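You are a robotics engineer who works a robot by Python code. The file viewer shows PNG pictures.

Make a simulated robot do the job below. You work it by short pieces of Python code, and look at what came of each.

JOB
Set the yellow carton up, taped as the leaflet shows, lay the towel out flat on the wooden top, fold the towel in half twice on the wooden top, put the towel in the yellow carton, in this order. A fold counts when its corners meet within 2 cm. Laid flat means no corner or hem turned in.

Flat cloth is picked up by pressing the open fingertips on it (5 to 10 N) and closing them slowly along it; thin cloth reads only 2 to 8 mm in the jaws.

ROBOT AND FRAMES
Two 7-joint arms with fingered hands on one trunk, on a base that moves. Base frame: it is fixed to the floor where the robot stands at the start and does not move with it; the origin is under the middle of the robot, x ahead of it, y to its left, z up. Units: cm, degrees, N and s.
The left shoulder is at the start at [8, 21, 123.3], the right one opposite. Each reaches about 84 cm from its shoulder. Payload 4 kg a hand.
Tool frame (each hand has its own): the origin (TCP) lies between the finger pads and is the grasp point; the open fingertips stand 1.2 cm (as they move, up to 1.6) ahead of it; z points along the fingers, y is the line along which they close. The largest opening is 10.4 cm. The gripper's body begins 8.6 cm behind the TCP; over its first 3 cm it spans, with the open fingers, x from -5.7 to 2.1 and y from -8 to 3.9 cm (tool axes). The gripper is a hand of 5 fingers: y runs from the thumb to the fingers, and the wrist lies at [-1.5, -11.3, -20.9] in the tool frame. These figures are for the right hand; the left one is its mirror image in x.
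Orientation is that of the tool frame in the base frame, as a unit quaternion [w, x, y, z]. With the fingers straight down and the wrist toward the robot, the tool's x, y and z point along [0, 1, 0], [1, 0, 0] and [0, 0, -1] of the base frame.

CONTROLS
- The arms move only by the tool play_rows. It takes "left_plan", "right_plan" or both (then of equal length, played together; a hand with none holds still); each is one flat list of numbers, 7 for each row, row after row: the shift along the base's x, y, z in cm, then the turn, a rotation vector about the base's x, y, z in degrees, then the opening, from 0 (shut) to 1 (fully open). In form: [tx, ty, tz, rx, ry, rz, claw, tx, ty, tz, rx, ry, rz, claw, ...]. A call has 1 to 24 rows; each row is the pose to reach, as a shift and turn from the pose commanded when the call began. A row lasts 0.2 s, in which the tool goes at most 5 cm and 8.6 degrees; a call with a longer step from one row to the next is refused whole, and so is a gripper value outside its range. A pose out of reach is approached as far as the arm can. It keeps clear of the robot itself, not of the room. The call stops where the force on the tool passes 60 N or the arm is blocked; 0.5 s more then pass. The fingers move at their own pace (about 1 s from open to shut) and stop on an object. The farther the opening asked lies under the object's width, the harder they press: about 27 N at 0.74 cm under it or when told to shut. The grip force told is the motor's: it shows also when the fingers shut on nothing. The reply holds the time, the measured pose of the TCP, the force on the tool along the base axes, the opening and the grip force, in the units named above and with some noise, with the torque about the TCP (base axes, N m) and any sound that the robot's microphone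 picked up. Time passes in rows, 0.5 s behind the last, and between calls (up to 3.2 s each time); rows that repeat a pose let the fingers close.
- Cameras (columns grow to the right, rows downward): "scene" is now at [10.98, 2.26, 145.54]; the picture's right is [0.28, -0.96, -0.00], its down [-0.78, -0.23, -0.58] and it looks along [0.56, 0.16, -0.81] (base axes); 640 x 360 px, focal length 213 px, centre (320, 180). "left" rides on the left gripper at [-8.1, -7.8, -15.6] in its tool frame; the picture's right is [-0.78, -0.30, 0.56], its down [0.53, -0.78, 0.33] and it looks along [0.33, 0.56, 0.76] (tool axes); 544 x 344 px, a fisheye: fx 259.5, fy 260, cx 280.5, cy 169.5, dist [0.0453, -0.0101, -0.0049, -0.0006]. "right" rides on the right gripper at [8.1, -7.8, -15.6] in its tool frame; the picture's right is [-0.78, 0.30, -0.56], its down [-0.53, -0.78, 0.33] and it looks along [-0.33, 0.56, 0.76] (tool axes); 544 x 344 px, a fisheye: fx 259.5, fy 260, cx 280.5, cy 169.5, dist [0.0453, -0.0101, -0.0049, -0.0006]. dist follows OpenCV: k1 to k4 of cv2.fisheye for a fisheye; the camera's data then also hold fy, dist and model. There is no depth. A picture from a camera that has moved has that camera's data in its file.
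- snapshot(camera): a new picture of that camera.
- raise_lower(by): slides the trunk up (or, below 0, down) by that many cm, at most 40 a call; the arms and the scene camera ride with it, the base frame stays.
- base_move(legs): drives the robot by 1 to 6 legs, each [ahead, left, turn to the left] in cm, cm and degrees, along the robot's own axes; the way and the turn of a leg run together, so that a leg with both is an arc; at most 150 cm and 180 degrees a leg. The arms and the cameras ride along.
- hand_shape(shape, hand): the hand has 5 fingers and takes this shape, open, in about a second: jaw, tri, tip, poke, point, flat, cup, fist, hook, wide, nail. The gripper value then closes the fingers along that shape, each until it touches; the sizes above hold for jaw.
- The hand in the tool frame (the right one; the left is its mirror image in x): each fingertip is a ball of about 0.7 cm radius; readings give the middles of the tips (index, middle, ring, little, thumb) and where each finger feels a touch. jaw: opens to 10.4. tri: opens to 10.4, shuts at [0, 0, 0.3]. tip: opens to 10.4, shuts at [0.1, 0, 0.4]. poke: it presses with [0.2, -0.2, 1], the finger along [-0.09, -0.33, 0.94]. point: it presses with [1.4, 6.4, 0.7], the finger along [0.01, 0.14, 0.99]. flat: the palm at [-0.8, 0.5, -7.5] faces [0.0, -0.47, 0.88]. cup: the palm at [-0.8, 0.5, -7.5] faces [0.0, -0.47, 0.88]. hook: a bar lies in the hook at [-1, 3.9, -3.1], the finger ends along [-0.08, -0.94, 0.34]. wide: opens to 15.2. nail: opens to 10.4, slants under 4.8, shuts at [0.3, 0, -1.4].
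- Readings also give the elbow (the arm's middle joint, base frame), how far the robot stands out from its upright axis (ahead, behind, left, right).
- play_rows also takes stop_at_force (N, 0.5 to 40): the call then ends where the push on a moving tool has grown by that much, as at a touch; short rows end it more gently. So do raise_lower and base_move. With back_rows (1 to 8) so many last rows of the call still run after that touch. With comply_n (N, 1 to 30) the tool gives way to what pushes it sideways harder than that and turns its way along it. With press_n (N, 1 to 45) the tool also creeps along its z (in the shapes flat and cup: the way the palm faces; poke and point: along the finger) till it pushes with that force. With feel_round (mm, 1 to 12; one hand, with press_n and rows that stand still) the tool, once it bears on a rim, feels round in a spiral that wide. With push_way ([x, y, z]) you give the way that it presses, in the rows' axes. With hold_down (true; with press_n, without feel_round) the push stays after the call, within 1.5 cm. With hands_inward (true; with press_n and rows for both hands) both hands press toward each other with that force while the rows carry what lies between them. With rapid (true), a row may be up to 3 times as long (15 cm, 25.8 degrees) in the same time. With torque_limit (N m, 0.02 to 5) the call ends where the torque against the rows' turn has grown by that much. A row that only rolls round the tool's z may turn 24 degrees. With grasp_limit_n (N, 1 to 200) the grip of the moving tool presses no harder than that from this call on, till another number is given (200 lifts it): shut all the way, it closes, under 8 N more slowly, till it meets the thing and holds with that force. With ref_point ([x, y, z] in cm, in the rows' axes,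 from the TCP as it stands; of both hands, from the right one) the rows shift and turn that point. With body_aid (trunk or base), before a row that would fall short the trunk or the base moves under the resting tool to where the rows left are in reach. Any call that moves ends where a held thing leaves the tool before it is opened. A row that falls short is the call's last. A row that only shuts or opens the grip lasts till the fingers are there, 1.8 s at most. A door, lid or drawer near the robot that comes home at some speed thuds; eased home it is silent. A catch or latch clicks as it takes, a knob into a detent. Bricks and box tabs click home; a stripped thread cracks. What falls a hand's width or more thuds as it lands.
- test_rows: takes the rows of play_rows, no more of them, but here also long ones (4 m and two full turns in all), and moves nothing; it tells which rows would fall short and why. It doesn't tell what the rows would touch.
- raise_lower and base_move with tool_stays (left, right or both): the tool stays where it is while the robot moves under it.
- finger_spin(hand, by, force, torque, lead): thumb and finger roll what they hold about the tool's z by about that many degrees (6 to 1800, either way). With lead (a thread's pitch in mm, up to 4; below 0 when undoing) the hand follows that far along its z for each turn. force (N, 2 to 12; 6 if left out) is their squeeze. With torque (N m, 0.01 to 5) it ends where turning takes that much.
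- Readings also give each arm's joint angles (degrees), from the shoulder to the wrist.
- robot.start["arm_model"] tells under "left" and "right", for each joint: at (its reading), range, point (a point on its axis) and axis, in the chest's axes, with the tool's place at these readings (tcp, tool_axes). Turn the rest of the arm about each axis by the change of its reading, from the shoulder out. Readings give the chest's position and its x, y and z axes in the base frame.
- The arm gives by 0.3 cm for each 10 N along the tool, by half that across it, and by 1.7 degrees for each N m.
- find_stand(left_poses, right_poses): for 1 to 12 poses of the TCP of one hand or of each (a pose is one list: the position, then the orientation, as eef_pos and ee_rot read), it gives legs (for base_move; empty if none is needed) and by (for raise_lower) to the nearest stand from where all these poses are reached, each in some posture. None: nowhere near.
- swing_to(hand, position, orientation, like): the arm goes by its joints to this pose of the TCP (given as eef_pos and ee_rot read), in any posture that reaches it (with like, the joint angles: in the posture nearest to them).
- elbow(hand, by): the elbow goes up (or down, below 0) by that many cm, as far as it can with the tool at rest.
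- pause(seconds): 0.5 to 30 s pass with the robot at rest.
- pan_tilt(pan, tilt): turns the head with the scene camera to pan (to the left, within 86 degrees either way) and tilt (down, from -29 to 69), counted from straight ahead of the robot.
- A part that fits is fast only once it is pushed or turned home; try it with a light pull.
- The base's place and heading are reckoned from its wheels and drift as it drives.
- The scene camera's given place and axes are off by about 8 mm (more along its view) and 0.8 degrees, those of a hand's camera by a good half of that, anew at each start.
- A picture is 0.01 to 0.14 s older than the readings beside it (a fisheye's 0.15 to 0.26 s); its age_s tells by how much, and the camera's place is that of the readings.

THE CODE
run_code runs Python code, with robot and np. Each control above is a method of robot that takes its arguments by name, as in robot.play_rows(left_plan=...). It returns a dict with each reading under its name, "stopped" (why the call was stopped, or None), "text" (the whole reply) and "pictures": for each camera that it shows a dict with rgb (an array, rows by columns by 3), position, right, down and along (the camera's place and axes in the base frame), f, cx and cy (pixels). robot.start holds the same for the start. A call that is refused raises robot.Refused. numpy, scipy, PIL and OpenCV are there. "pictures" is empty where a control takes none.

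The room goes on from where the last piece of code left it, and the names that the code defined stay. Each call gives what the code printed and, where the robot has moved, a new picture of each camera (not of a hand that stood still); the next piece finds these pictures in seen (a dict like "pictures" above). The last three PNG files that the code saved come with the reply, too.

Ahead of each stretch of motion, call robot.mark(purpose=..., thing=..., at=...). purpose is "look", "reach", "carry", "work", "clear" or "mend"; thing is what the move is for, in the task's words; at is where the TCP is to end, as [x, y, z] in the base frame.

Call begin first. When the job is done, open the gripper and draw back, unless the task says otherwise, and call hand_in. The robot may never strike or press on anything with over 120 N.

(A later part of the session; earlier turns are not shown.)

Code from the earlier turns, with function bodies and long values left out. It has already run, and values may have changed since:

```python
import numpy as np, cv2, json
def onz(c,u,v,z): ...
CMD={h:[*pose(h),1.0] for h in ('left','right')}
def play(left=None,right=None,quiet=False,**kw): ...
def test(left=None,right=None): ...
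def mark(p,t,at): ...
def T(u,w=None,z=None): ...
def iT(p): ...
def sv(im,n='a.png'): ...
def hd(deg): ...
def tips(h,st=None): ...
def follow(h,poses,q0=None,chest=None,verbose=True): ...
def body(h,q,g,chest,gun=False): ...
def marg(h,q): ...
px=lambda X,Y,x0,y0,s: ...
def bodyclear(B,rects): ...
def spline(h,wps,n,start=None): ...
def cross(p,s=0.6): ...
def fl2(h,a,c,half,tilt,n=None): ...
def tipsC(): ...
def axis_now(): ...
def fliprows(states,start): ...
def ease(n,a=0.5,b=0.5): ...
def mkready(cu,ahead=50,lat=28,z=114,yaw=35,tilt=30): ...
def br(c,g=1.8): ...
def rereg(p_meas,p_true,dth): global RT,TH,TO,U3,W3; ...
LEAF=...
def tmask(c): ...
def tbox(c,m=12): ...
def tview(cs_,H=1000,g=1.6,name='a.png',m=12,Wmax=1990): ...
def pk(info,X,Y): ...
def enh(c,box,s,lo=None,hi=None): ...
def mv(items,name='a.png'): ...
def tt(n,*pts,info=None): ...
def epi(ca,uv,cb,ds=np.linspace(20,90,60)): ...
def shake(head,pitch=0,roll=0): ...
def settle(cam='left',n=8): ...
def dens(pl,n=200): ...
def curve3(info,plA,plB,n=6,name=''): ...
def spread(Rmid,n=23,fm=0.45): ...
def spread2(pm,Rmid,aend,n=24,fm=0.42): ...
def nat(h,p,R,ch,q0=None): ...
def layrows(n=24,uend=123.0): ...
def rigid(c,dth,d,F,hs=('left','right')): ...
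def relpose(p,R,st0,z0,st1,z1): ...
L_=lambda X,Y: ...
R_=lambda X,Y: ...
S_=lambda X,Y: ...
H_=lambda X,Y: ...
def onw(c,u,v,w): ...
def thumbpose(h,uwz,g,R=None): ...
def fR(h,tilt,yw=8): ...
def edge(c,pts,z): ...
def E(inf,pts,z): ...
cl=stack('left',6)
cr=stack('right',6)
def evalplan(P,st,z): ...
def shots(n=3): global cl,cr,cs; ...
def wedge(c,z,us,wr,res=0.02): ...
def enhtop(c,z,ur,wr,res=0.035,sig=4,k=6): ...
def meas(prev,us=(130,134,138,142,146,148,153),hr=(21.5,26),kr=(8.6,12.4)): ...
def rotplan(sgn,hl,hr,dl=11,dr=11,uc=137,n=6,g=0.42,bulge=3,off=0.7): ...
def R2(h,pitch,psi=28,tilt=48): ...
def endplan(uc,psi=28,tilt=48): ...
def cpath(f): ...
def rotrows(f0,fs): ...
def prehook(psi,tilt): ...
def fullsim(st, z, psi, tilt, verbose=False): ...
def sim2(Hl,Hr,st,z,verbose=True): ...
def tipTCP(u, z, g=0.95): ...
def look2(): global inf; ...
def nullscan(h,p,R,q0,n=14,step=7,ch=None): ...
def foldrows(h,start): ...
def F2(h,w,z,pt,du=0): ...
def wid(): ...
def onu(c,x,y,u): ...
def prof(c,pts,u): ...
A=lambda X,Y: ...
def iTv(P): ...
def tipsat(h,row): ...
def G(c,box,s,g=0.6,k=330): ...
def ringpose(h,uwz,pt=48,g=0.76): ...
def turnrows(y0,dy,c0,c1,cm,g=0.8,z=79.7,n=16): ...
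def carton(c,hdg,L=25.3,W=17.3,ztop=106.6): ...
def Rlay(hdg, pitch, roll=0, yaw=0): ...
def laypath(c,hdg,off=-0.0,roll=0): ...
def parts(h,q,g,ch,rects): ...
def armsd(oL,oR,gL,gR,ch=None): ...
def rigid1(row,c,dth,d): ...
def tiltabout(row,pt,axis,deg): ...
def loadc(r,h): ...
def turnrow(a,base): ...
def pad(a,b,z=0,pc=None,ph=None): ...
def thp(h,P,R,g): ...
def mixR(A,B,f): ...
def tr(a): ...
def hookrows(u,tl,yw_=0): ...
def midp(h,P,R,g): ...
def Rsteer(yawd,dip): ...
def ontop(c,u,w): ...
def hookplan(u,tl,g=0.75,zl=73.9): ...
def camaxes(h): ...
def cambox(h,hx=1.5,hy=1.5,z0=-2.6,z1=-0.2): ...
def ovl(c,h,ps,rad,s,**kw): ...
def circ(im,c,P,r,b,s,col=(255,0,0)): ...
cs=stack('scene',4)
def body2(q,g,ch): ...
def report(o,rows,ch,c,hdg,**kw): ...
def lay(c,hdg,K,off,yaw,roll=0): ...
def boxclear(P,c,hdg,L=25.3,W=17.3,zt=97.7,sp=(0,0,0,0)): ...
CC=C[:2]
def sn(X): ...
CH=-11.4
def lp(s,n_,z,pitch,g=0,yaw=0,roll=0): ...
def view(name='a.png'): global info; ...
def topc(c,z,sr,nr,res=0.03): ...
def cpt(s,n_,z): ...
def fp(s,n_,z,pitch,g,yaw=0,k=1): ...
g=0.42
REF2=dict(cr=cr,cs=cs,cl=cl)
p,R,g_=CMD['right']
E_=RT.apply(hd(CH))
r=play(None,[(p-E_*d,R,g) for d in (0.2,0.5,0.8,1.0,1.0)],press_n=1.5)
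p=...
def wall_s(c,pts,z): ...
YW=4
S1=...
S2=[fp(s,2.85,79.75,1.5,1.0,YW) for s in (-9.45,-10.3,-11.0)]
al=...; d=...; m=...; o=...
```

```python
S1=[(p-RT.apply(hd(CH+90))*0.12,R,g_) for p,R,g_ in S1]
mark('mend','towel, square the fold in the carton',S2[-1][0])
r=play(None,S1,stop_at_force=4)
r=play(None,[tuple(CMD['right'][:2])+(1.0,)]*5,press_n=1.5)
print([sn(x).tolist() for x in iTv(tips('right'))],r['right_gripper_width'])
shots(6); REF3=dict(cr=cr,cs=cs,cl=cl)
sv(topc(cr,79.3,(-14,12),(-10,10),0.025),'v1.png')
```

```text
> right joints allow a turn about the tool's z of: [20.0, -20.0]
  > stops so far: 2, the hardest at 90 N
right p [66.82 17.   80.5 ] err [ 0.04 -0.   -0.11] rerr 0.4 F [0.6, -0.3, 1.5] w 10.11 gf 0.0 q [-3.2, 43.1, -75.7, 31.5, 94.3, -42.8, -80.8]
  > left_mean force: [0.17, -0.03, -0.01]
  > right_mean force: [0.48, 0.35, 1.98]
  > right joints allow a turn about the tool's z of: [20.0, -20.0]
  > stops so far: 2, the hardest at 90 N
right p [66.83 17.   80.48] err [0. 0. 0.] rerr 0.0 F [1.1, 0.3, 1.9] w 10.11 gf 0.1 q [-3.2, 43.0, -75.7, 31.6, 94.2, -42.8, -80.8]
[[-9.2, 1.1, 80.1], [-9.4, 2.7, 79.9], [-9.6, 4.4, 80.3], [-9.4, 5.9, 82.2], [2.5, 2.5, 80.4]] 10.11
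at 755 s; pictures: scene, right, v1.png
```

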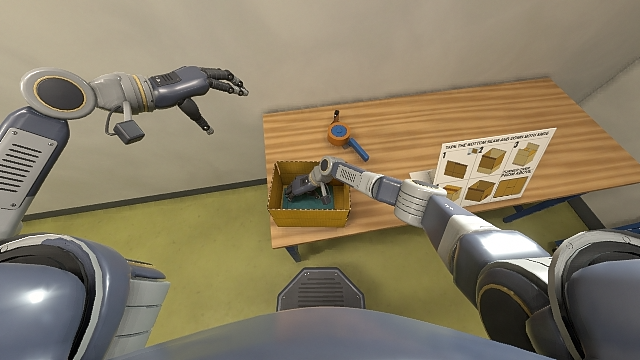

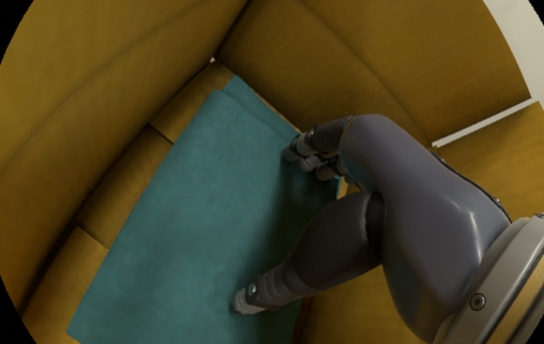

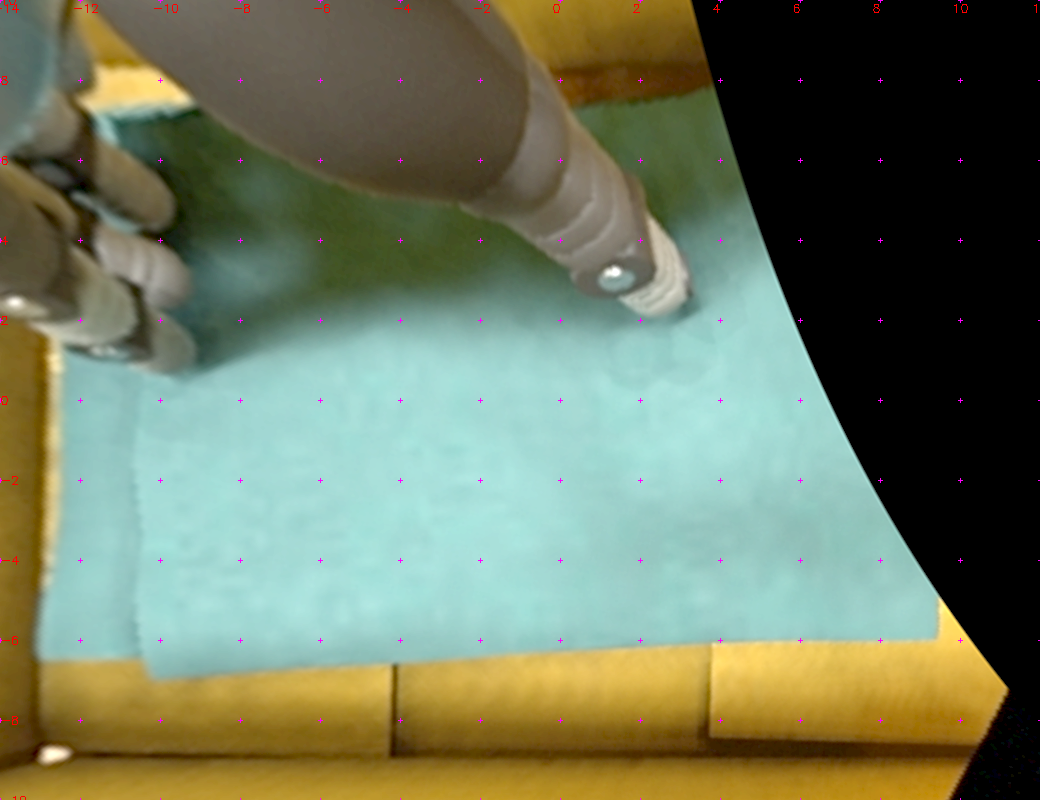

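```python
p,R,g_=CMD['right']
r=play(None,[(p-E_*d,R,1.0) for d in (0.2,0.5,0.8,1.05,1.1)],press_n=1.5)
print([sn(x).tolist() for x in iTv(tips('right'))],r['right_gripper_width'])
shots(6)
sv(np.hstack([topc(REF3['cr'],79.3,(-15,11),(-10,10),0.03),topc(cr,79.3,(-15,11),(-10,10),0.03)]),'v1.png')
```

```text
> right joints allow a turn about the tool's z of: [20.0, -10.0]
  > stops so far: 2, the hardest at 90 N
right p [65.93 17.47 80.49] err [0. 0. 0.] rerr 0.0 F [0.6, -0.4, 1.1] w 10.11 gf 0.1 q [-6.0, 43.6, -74.6, 29.7, 94.9, -42.4, -80.8]
[[-10.2, 1.1, 80.1], [-10.4, 2.8, 79.9], [-10.6, 4.5, 80.3], [-10.4, 6.0, 82.2], [1.5, 2.6, 80.5]] 10.11
at 756 s; pictures: scene, right, v1.png
```

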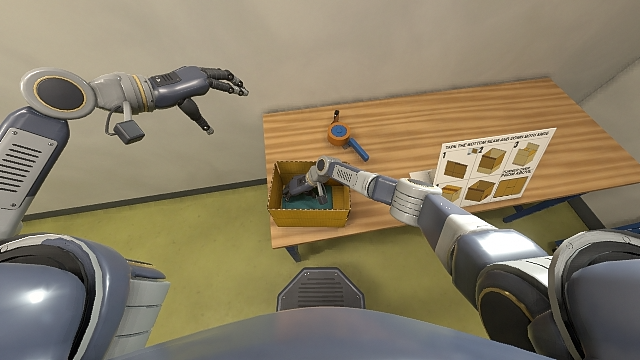

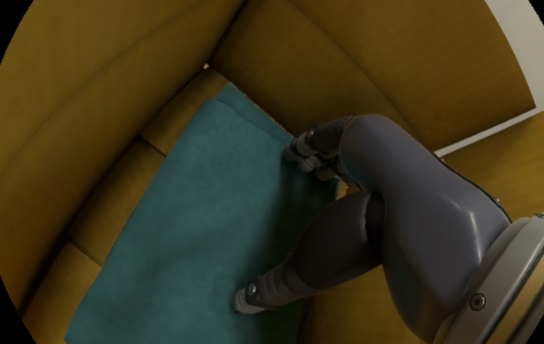

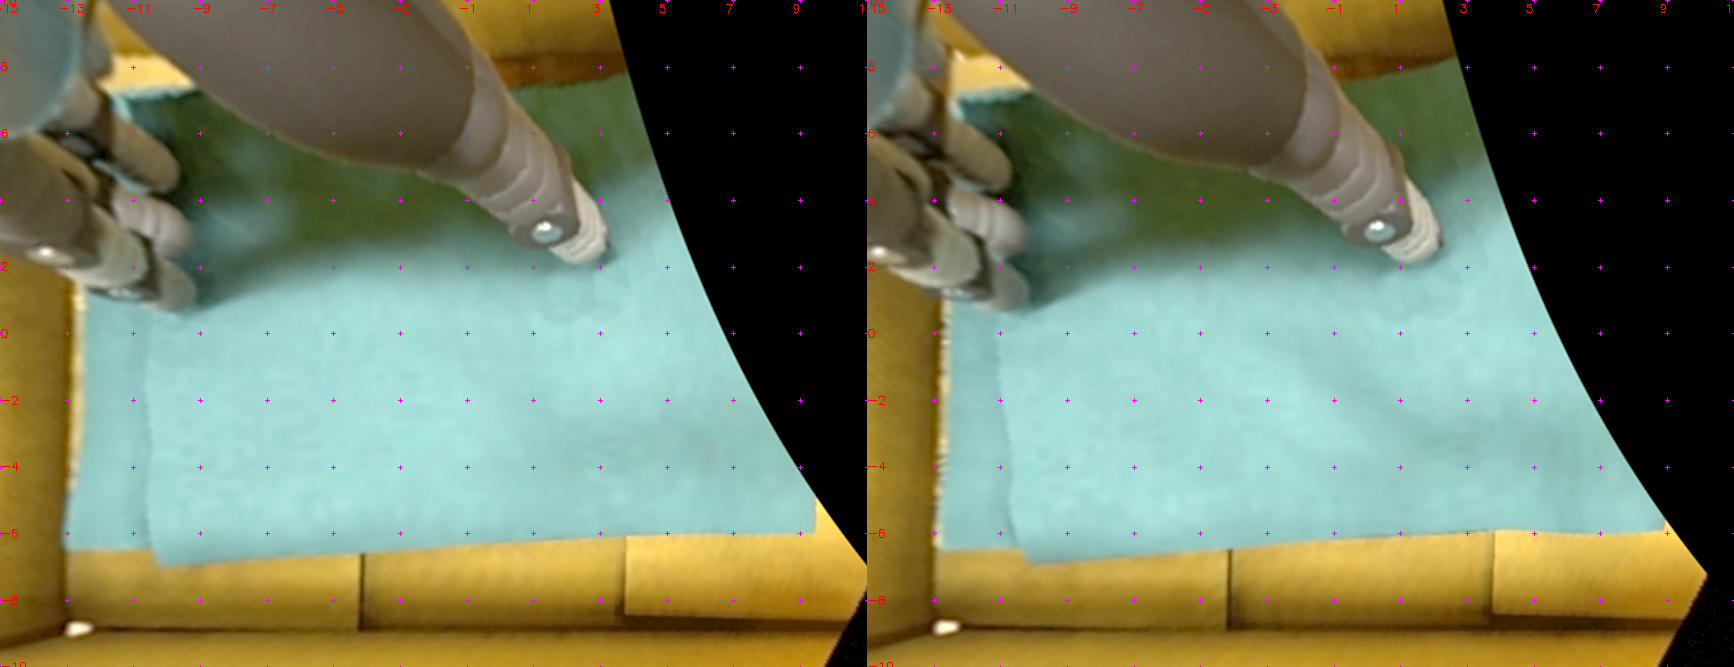

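```python
p,R,g_=CMD['right']; mf=tips('right')[1]; N_=RT.apply(hd(CH+90))
rows_=[]
for d,a in ((0.2,0.6),(0.42,1.3),(0.58,1.8),(0.6,1.8)):
    q_=tiltabout((p,R,1.0),mf,N_,a); rows_.append((q_[0]-E_*d,q_[1],1.0))
print([sn(x).tolist() for x in tipsat('right',rows_[-1])])
assert tipsat('right',rows_[-1])[4,2]<tipsat('right',(p,R,1.0))[4,2]
r=play(None,rows_,press_n=1.5)
print([sn(x).tolist() for x in iTv(tips('right'))],r['right_gripper_width'])
shots(6)
sv(topc(cr,79.3,(-15,11),(-10,10),0.022),'v1.png')
```

```text
[[-10.9, 1.2, 80.0], [-11.0, 2.9, 79.9], [-11.2, 4.5, 80.3], [-11.0, 6.1, 82.2], [0.9, 2.5, 80.1]]
  > right joints allow a turn about the tool's z of: [20.0, -10.0]
  > stops so far: 2, the hardest at 90 N
right p [65.3  17.58 80.32] err [0. 0. 0.] rerr 0.0 F [0.3, -0.1, 0.1] w 10.06 gf 0.0 q [-7.2, 43.1, -72.4, 28.1, 96.7, -42.0, -84.0]
[[-10.8, 1.0, 80.1], [-11.2, 2.7, 80.0], [-11.3, 4.4, 80.3], [-11.0, 5.8, 82.2], [0.8, 2.5, 80.2]] 10.06
at 757 s; pictures: scene, right, v1.png
```

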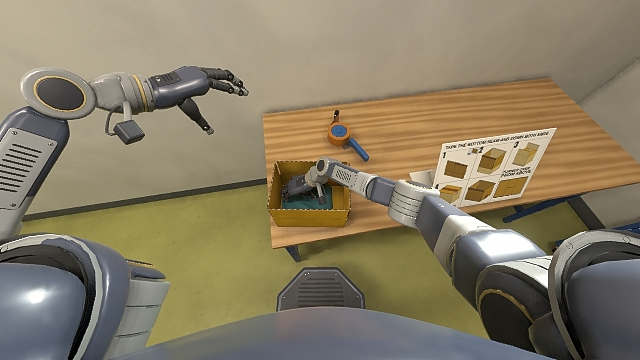

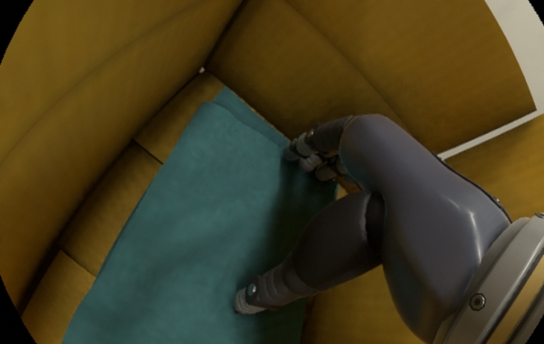

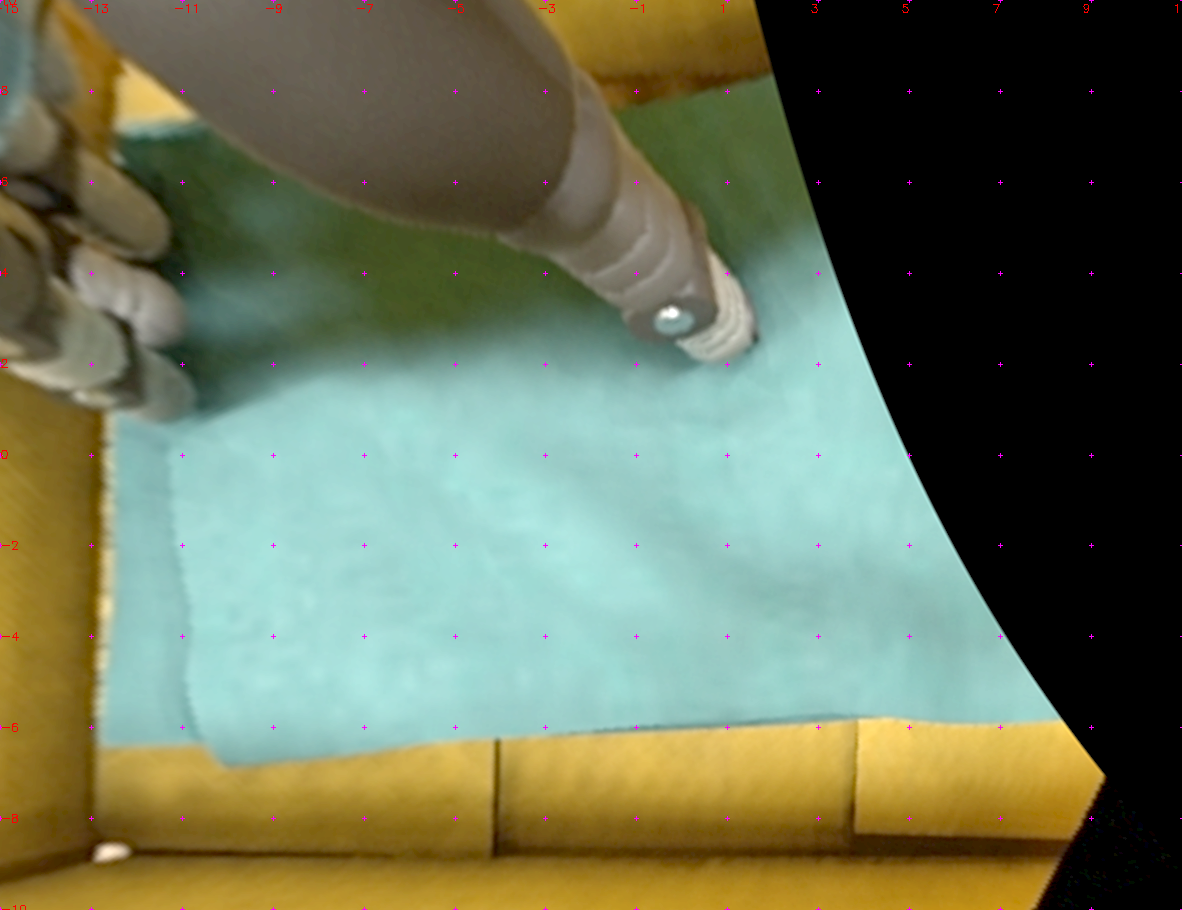

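```python
m0=sn(tipsat('right',CMD['right'])[1]); print(m0)
U1_=[fp(*k) for k in [(m0[0]+0.05,2.7,80.7,-0.3,1.0,4),(m0[0]+0.4,2.7,82.3,0,1.0,4),(-9.9,2.6,85,1,1.0,4),(-8.9,2.4,88,2,1.0,4),(-8.1,2.2,90.5,3,1.0,4),(-7.8,2.1,91.5,3,1.0,4)]]
o=follow('right',[r_[:2] for r_ in U1_],verbose=False)
d,m=report(o,U1_,None,CC,CH,L=25.8,W=17.4); print(m,d)
mark('clear','towel in the yellow carton',T(30,12,112))
r=play(None,U1_)
shots(10)
sv(topc(cr,79.6,(-15,13),(-10,10),0.022),'v1.png')
sv(np.vstack([topc(cl,79.6,(-14,14),(-10,10),0.04),topc(cs,79.6,(-14,14),(-10,10),0.04)]),'v2.png')
```

```text
[-11.    2.7  79.9]
[1.  3.9 1.  0.2] {'fing': [8.2, 17.3, 1.3, 0.2], 'thumb': [8.8, 7.9, 4.3, 11.0], 'body': [7.9, 6.0, 1.0, 4.1], 'cam': [1.0, 6.6, 12.7, 15.2], 'wrist': [10.7, 3.9, 1.9, 15.2], 'arm': [7.6, 4.2, 5.3, 18.6]}
  > right joints allow a turn about the tool's z of: [190.0, -70.0]
  > stops so far: 2, the hardest at 90 N
right p [67.8  15.95 92.34] err [-0.23  0.17  0.13] rerr 0.3 F [-0.2, 0.7, 0.1] w 10.11 gf 0.0 q [15.5, 49.6, -85.8, 64.3, 78.7, -52.6, -52.9]
at 759 s; pictures: scene, right, v1.png, v2.png
```

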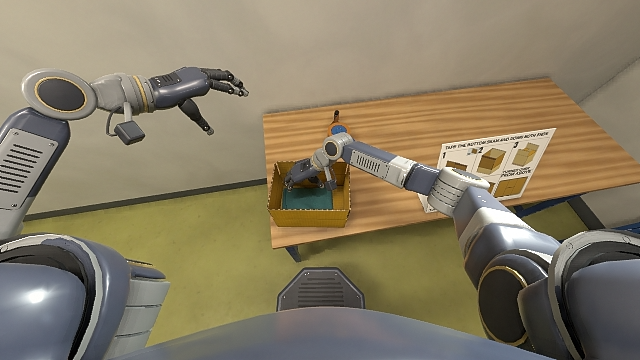

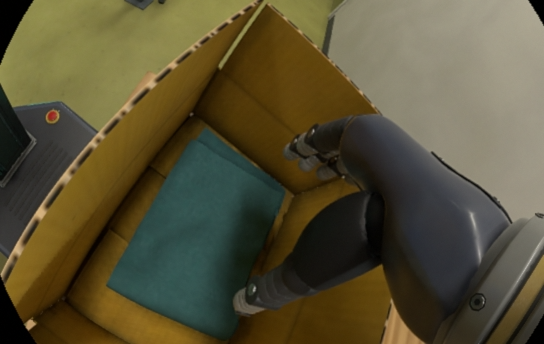

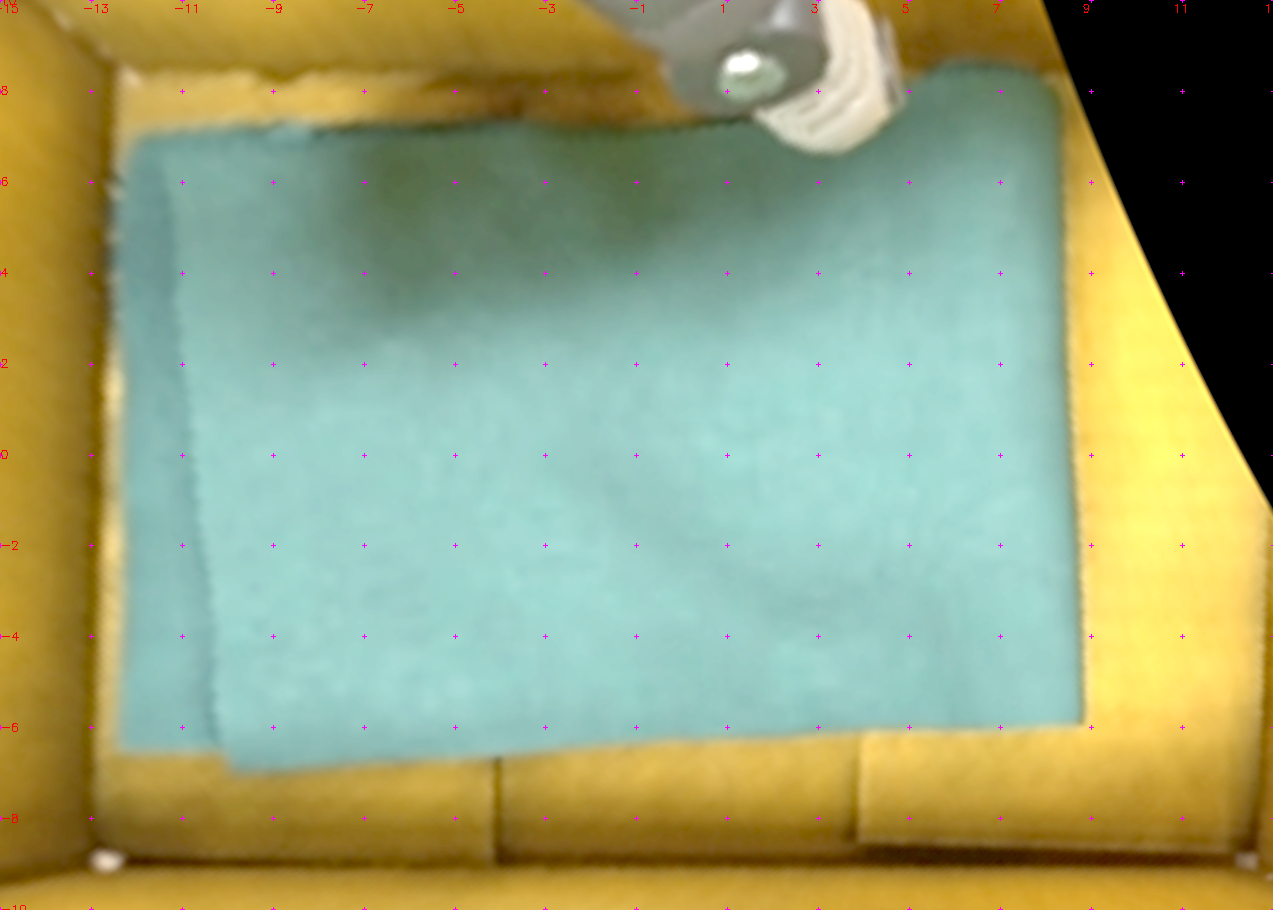

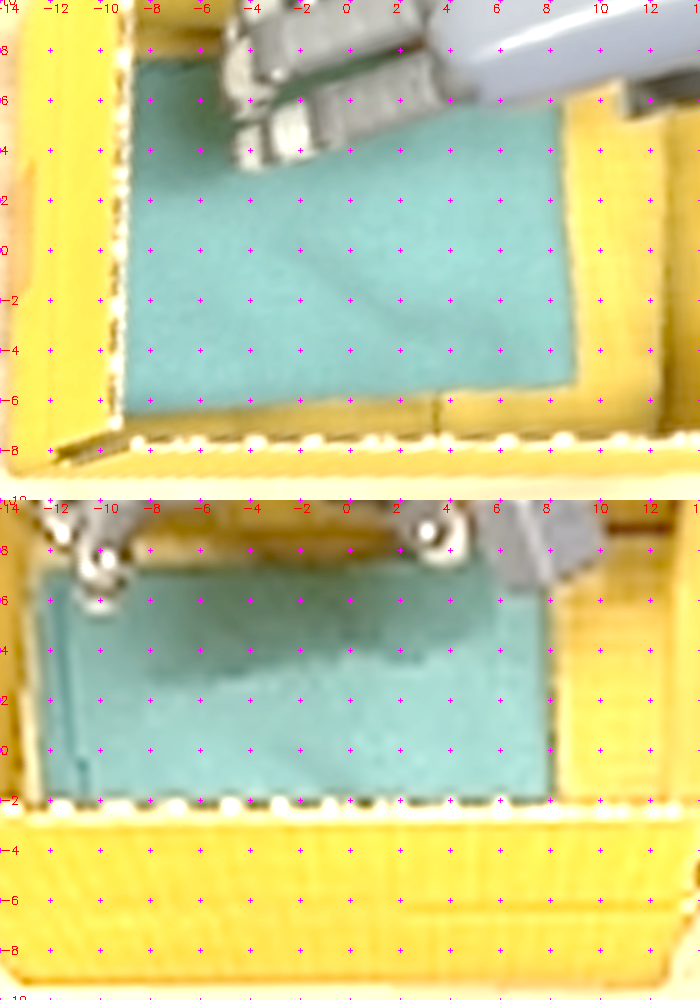

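```python
p,R,g=CMD['right']
Rr=spline('right',[(p+[0,0,6]+E_*0.6,R,1.0),(p+[0,0,13]+E_*3-N_*1.5,R,1.0),(p+[0,0,22]+E_*14-N_*8,Rlay(CH,-8,0,-18),1.0)],11)
o=follow('right',[r_[:2] for r_ in Rr],verbose=False)
d,m=report(o,Rr,None,CC,CH,L=25.8,W=17.4); print(m,[round(marg('right',x[0])) for x in o],[float(bodyclear(body('right',x[0],1,None),LEAF)) for x in o])
assert m.min()>0.8
mark('clear','towel in the yellow carton',Rr[-1][0])
r=play(None,Rr)
shots(6)
sv(cv2.resize(br(cs,1.2)['rgb'],None,fx=2.4,fy=2.4,interpolation=cv2.INTER_CUBIC),'v1.png')
sv(np.hstack([G(cl,(300,130,530,344),4,0.8,340),G(cs,(255,140,365,247),8,0.8,340)]),'v2.png')
print('rim',[iT(onz(cs,*px(X,Y,258,110,7),97.6))[:2].round(1).tolist() for X,Y in ((66,695),(648,704),(636,364),(120,361))])
```

```text
right max step 3.1 5.7
[8.2 7.3 2.5 3.2] [60, 57, 53, 50, 47, 45, 45, 41, 34, 29, 27] [22.7, 22.8, 22.8, 22.9, 23.3, 24.0, 25.3, 26.6, 28.3, 29.7, 30.5]
  > right joints allow a turn about the tool's z of: [90.0, -180.0]
  > stops so far: 2, the hardest at 90 N
right p [ 77.78   3.21 114.17] err [-0.01  0.26 -0.04] rerr 0.2 F [0.2, 0.0, 0.4] w 10.11 gf 0.1 q [65.7, 55.9, -85.3, 119.9, 80.5, -68.9, -22.7]
rim [[4.3, 9.2], [30.0, 3.8], [33.9, 21.6], [8.2, 26.8]]
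at 762 s; pictures: scene, right, v1.png, v2.png
```

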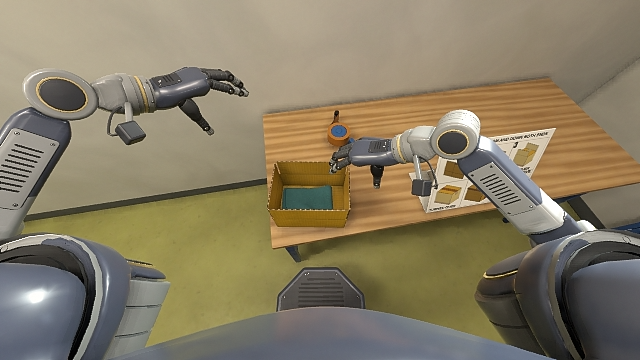

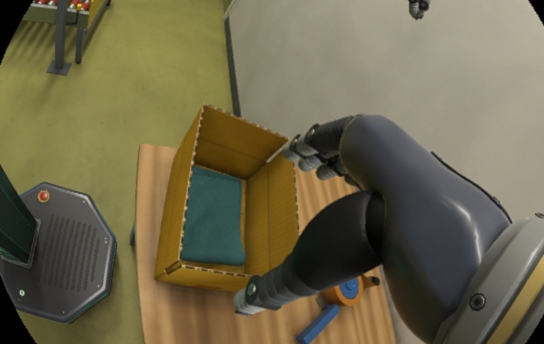

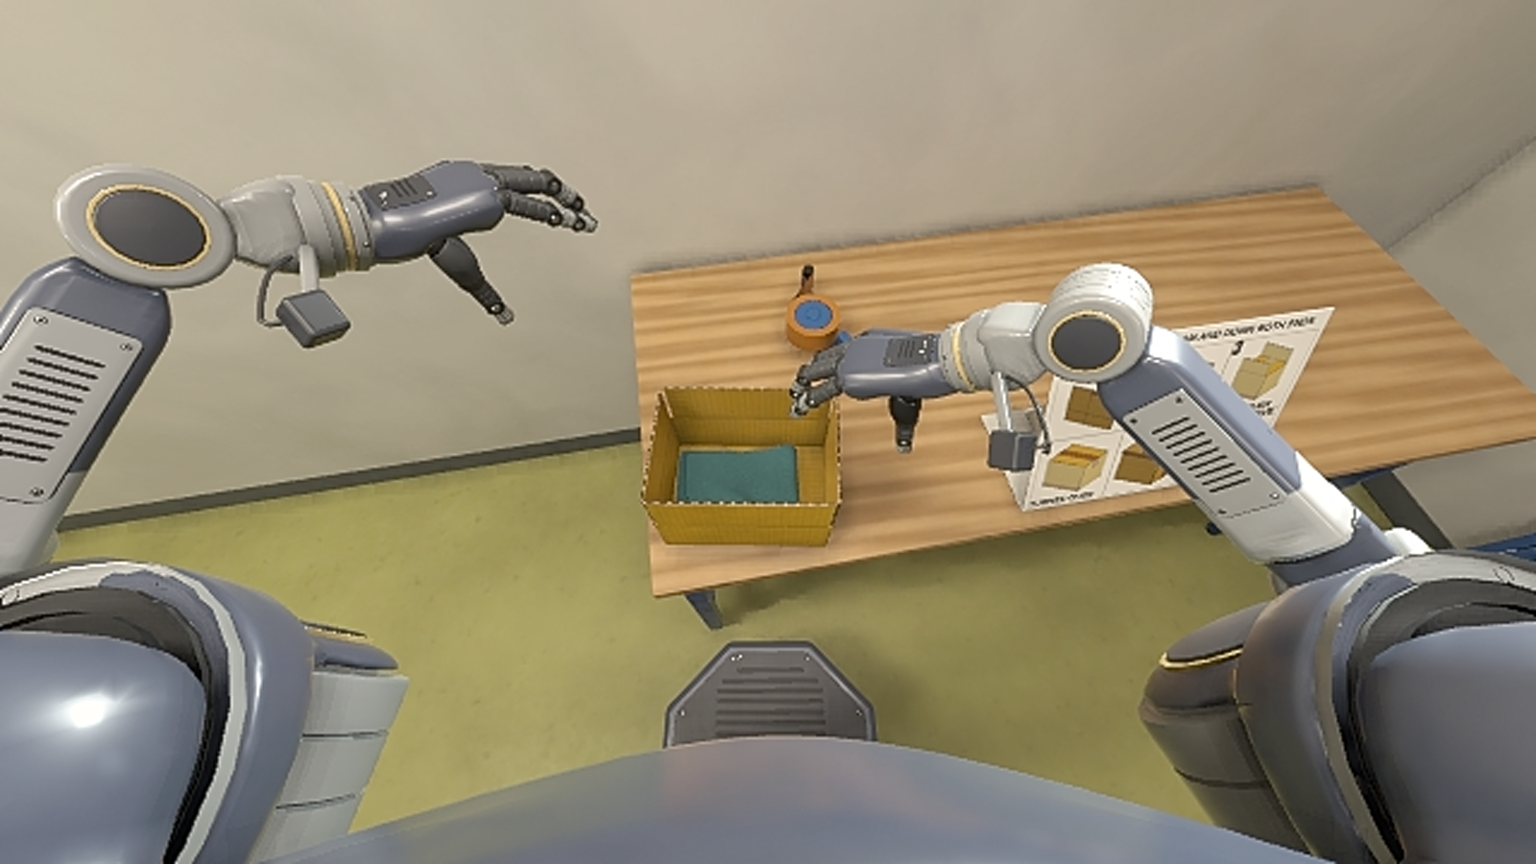

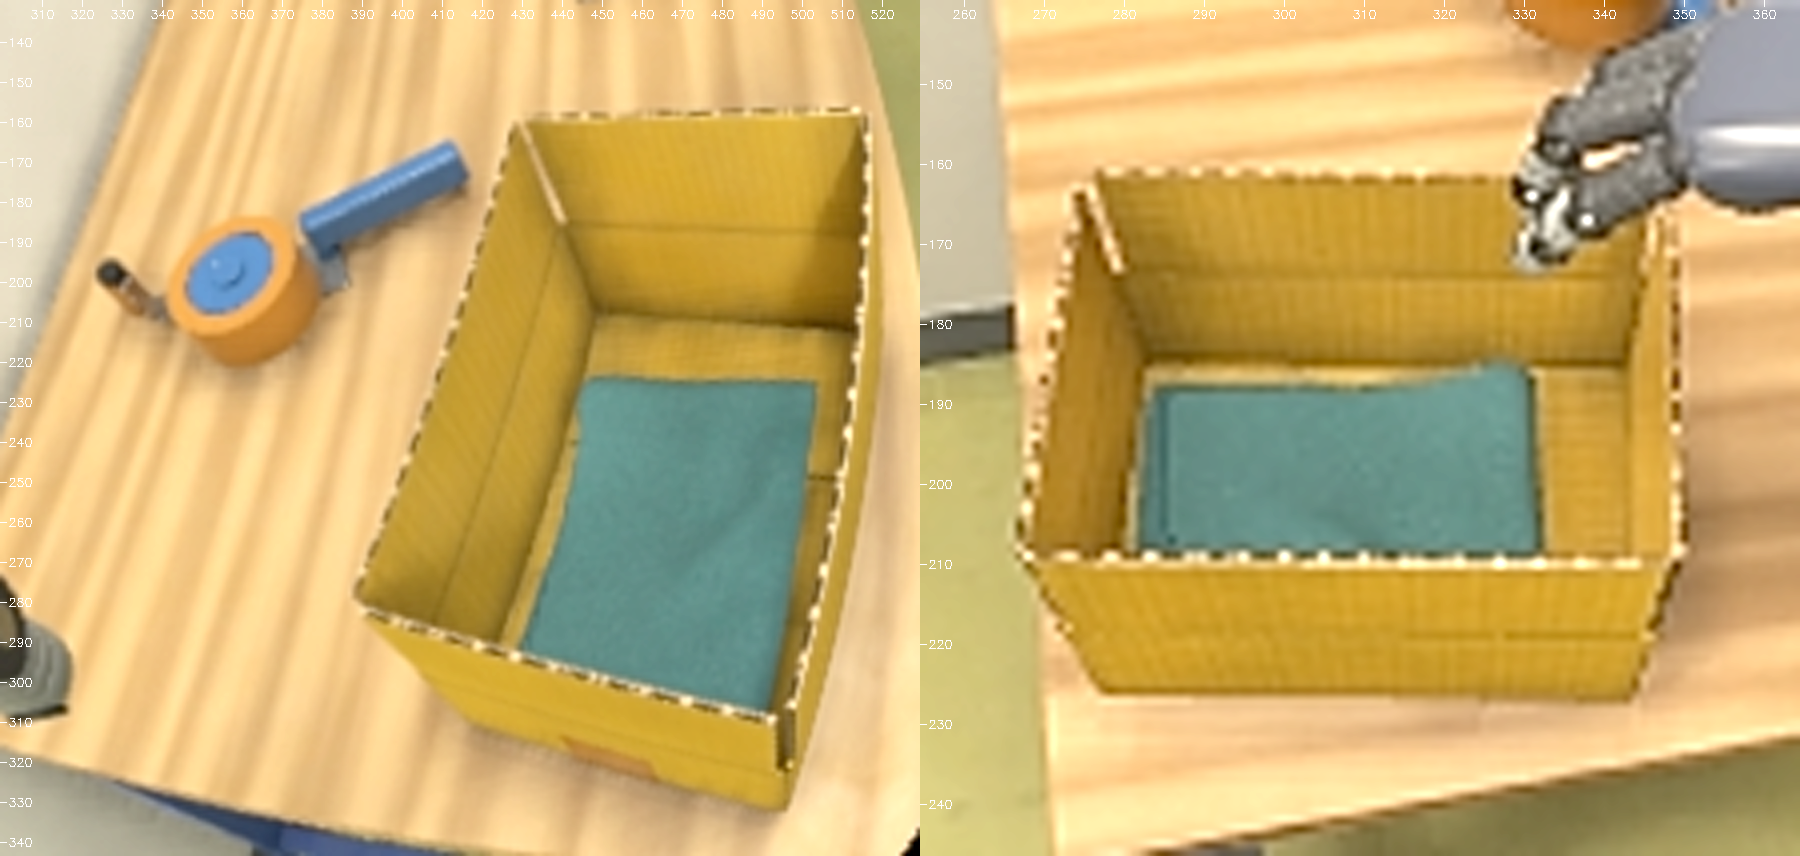

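Request:
hand_in()

```text
Handed in.
```

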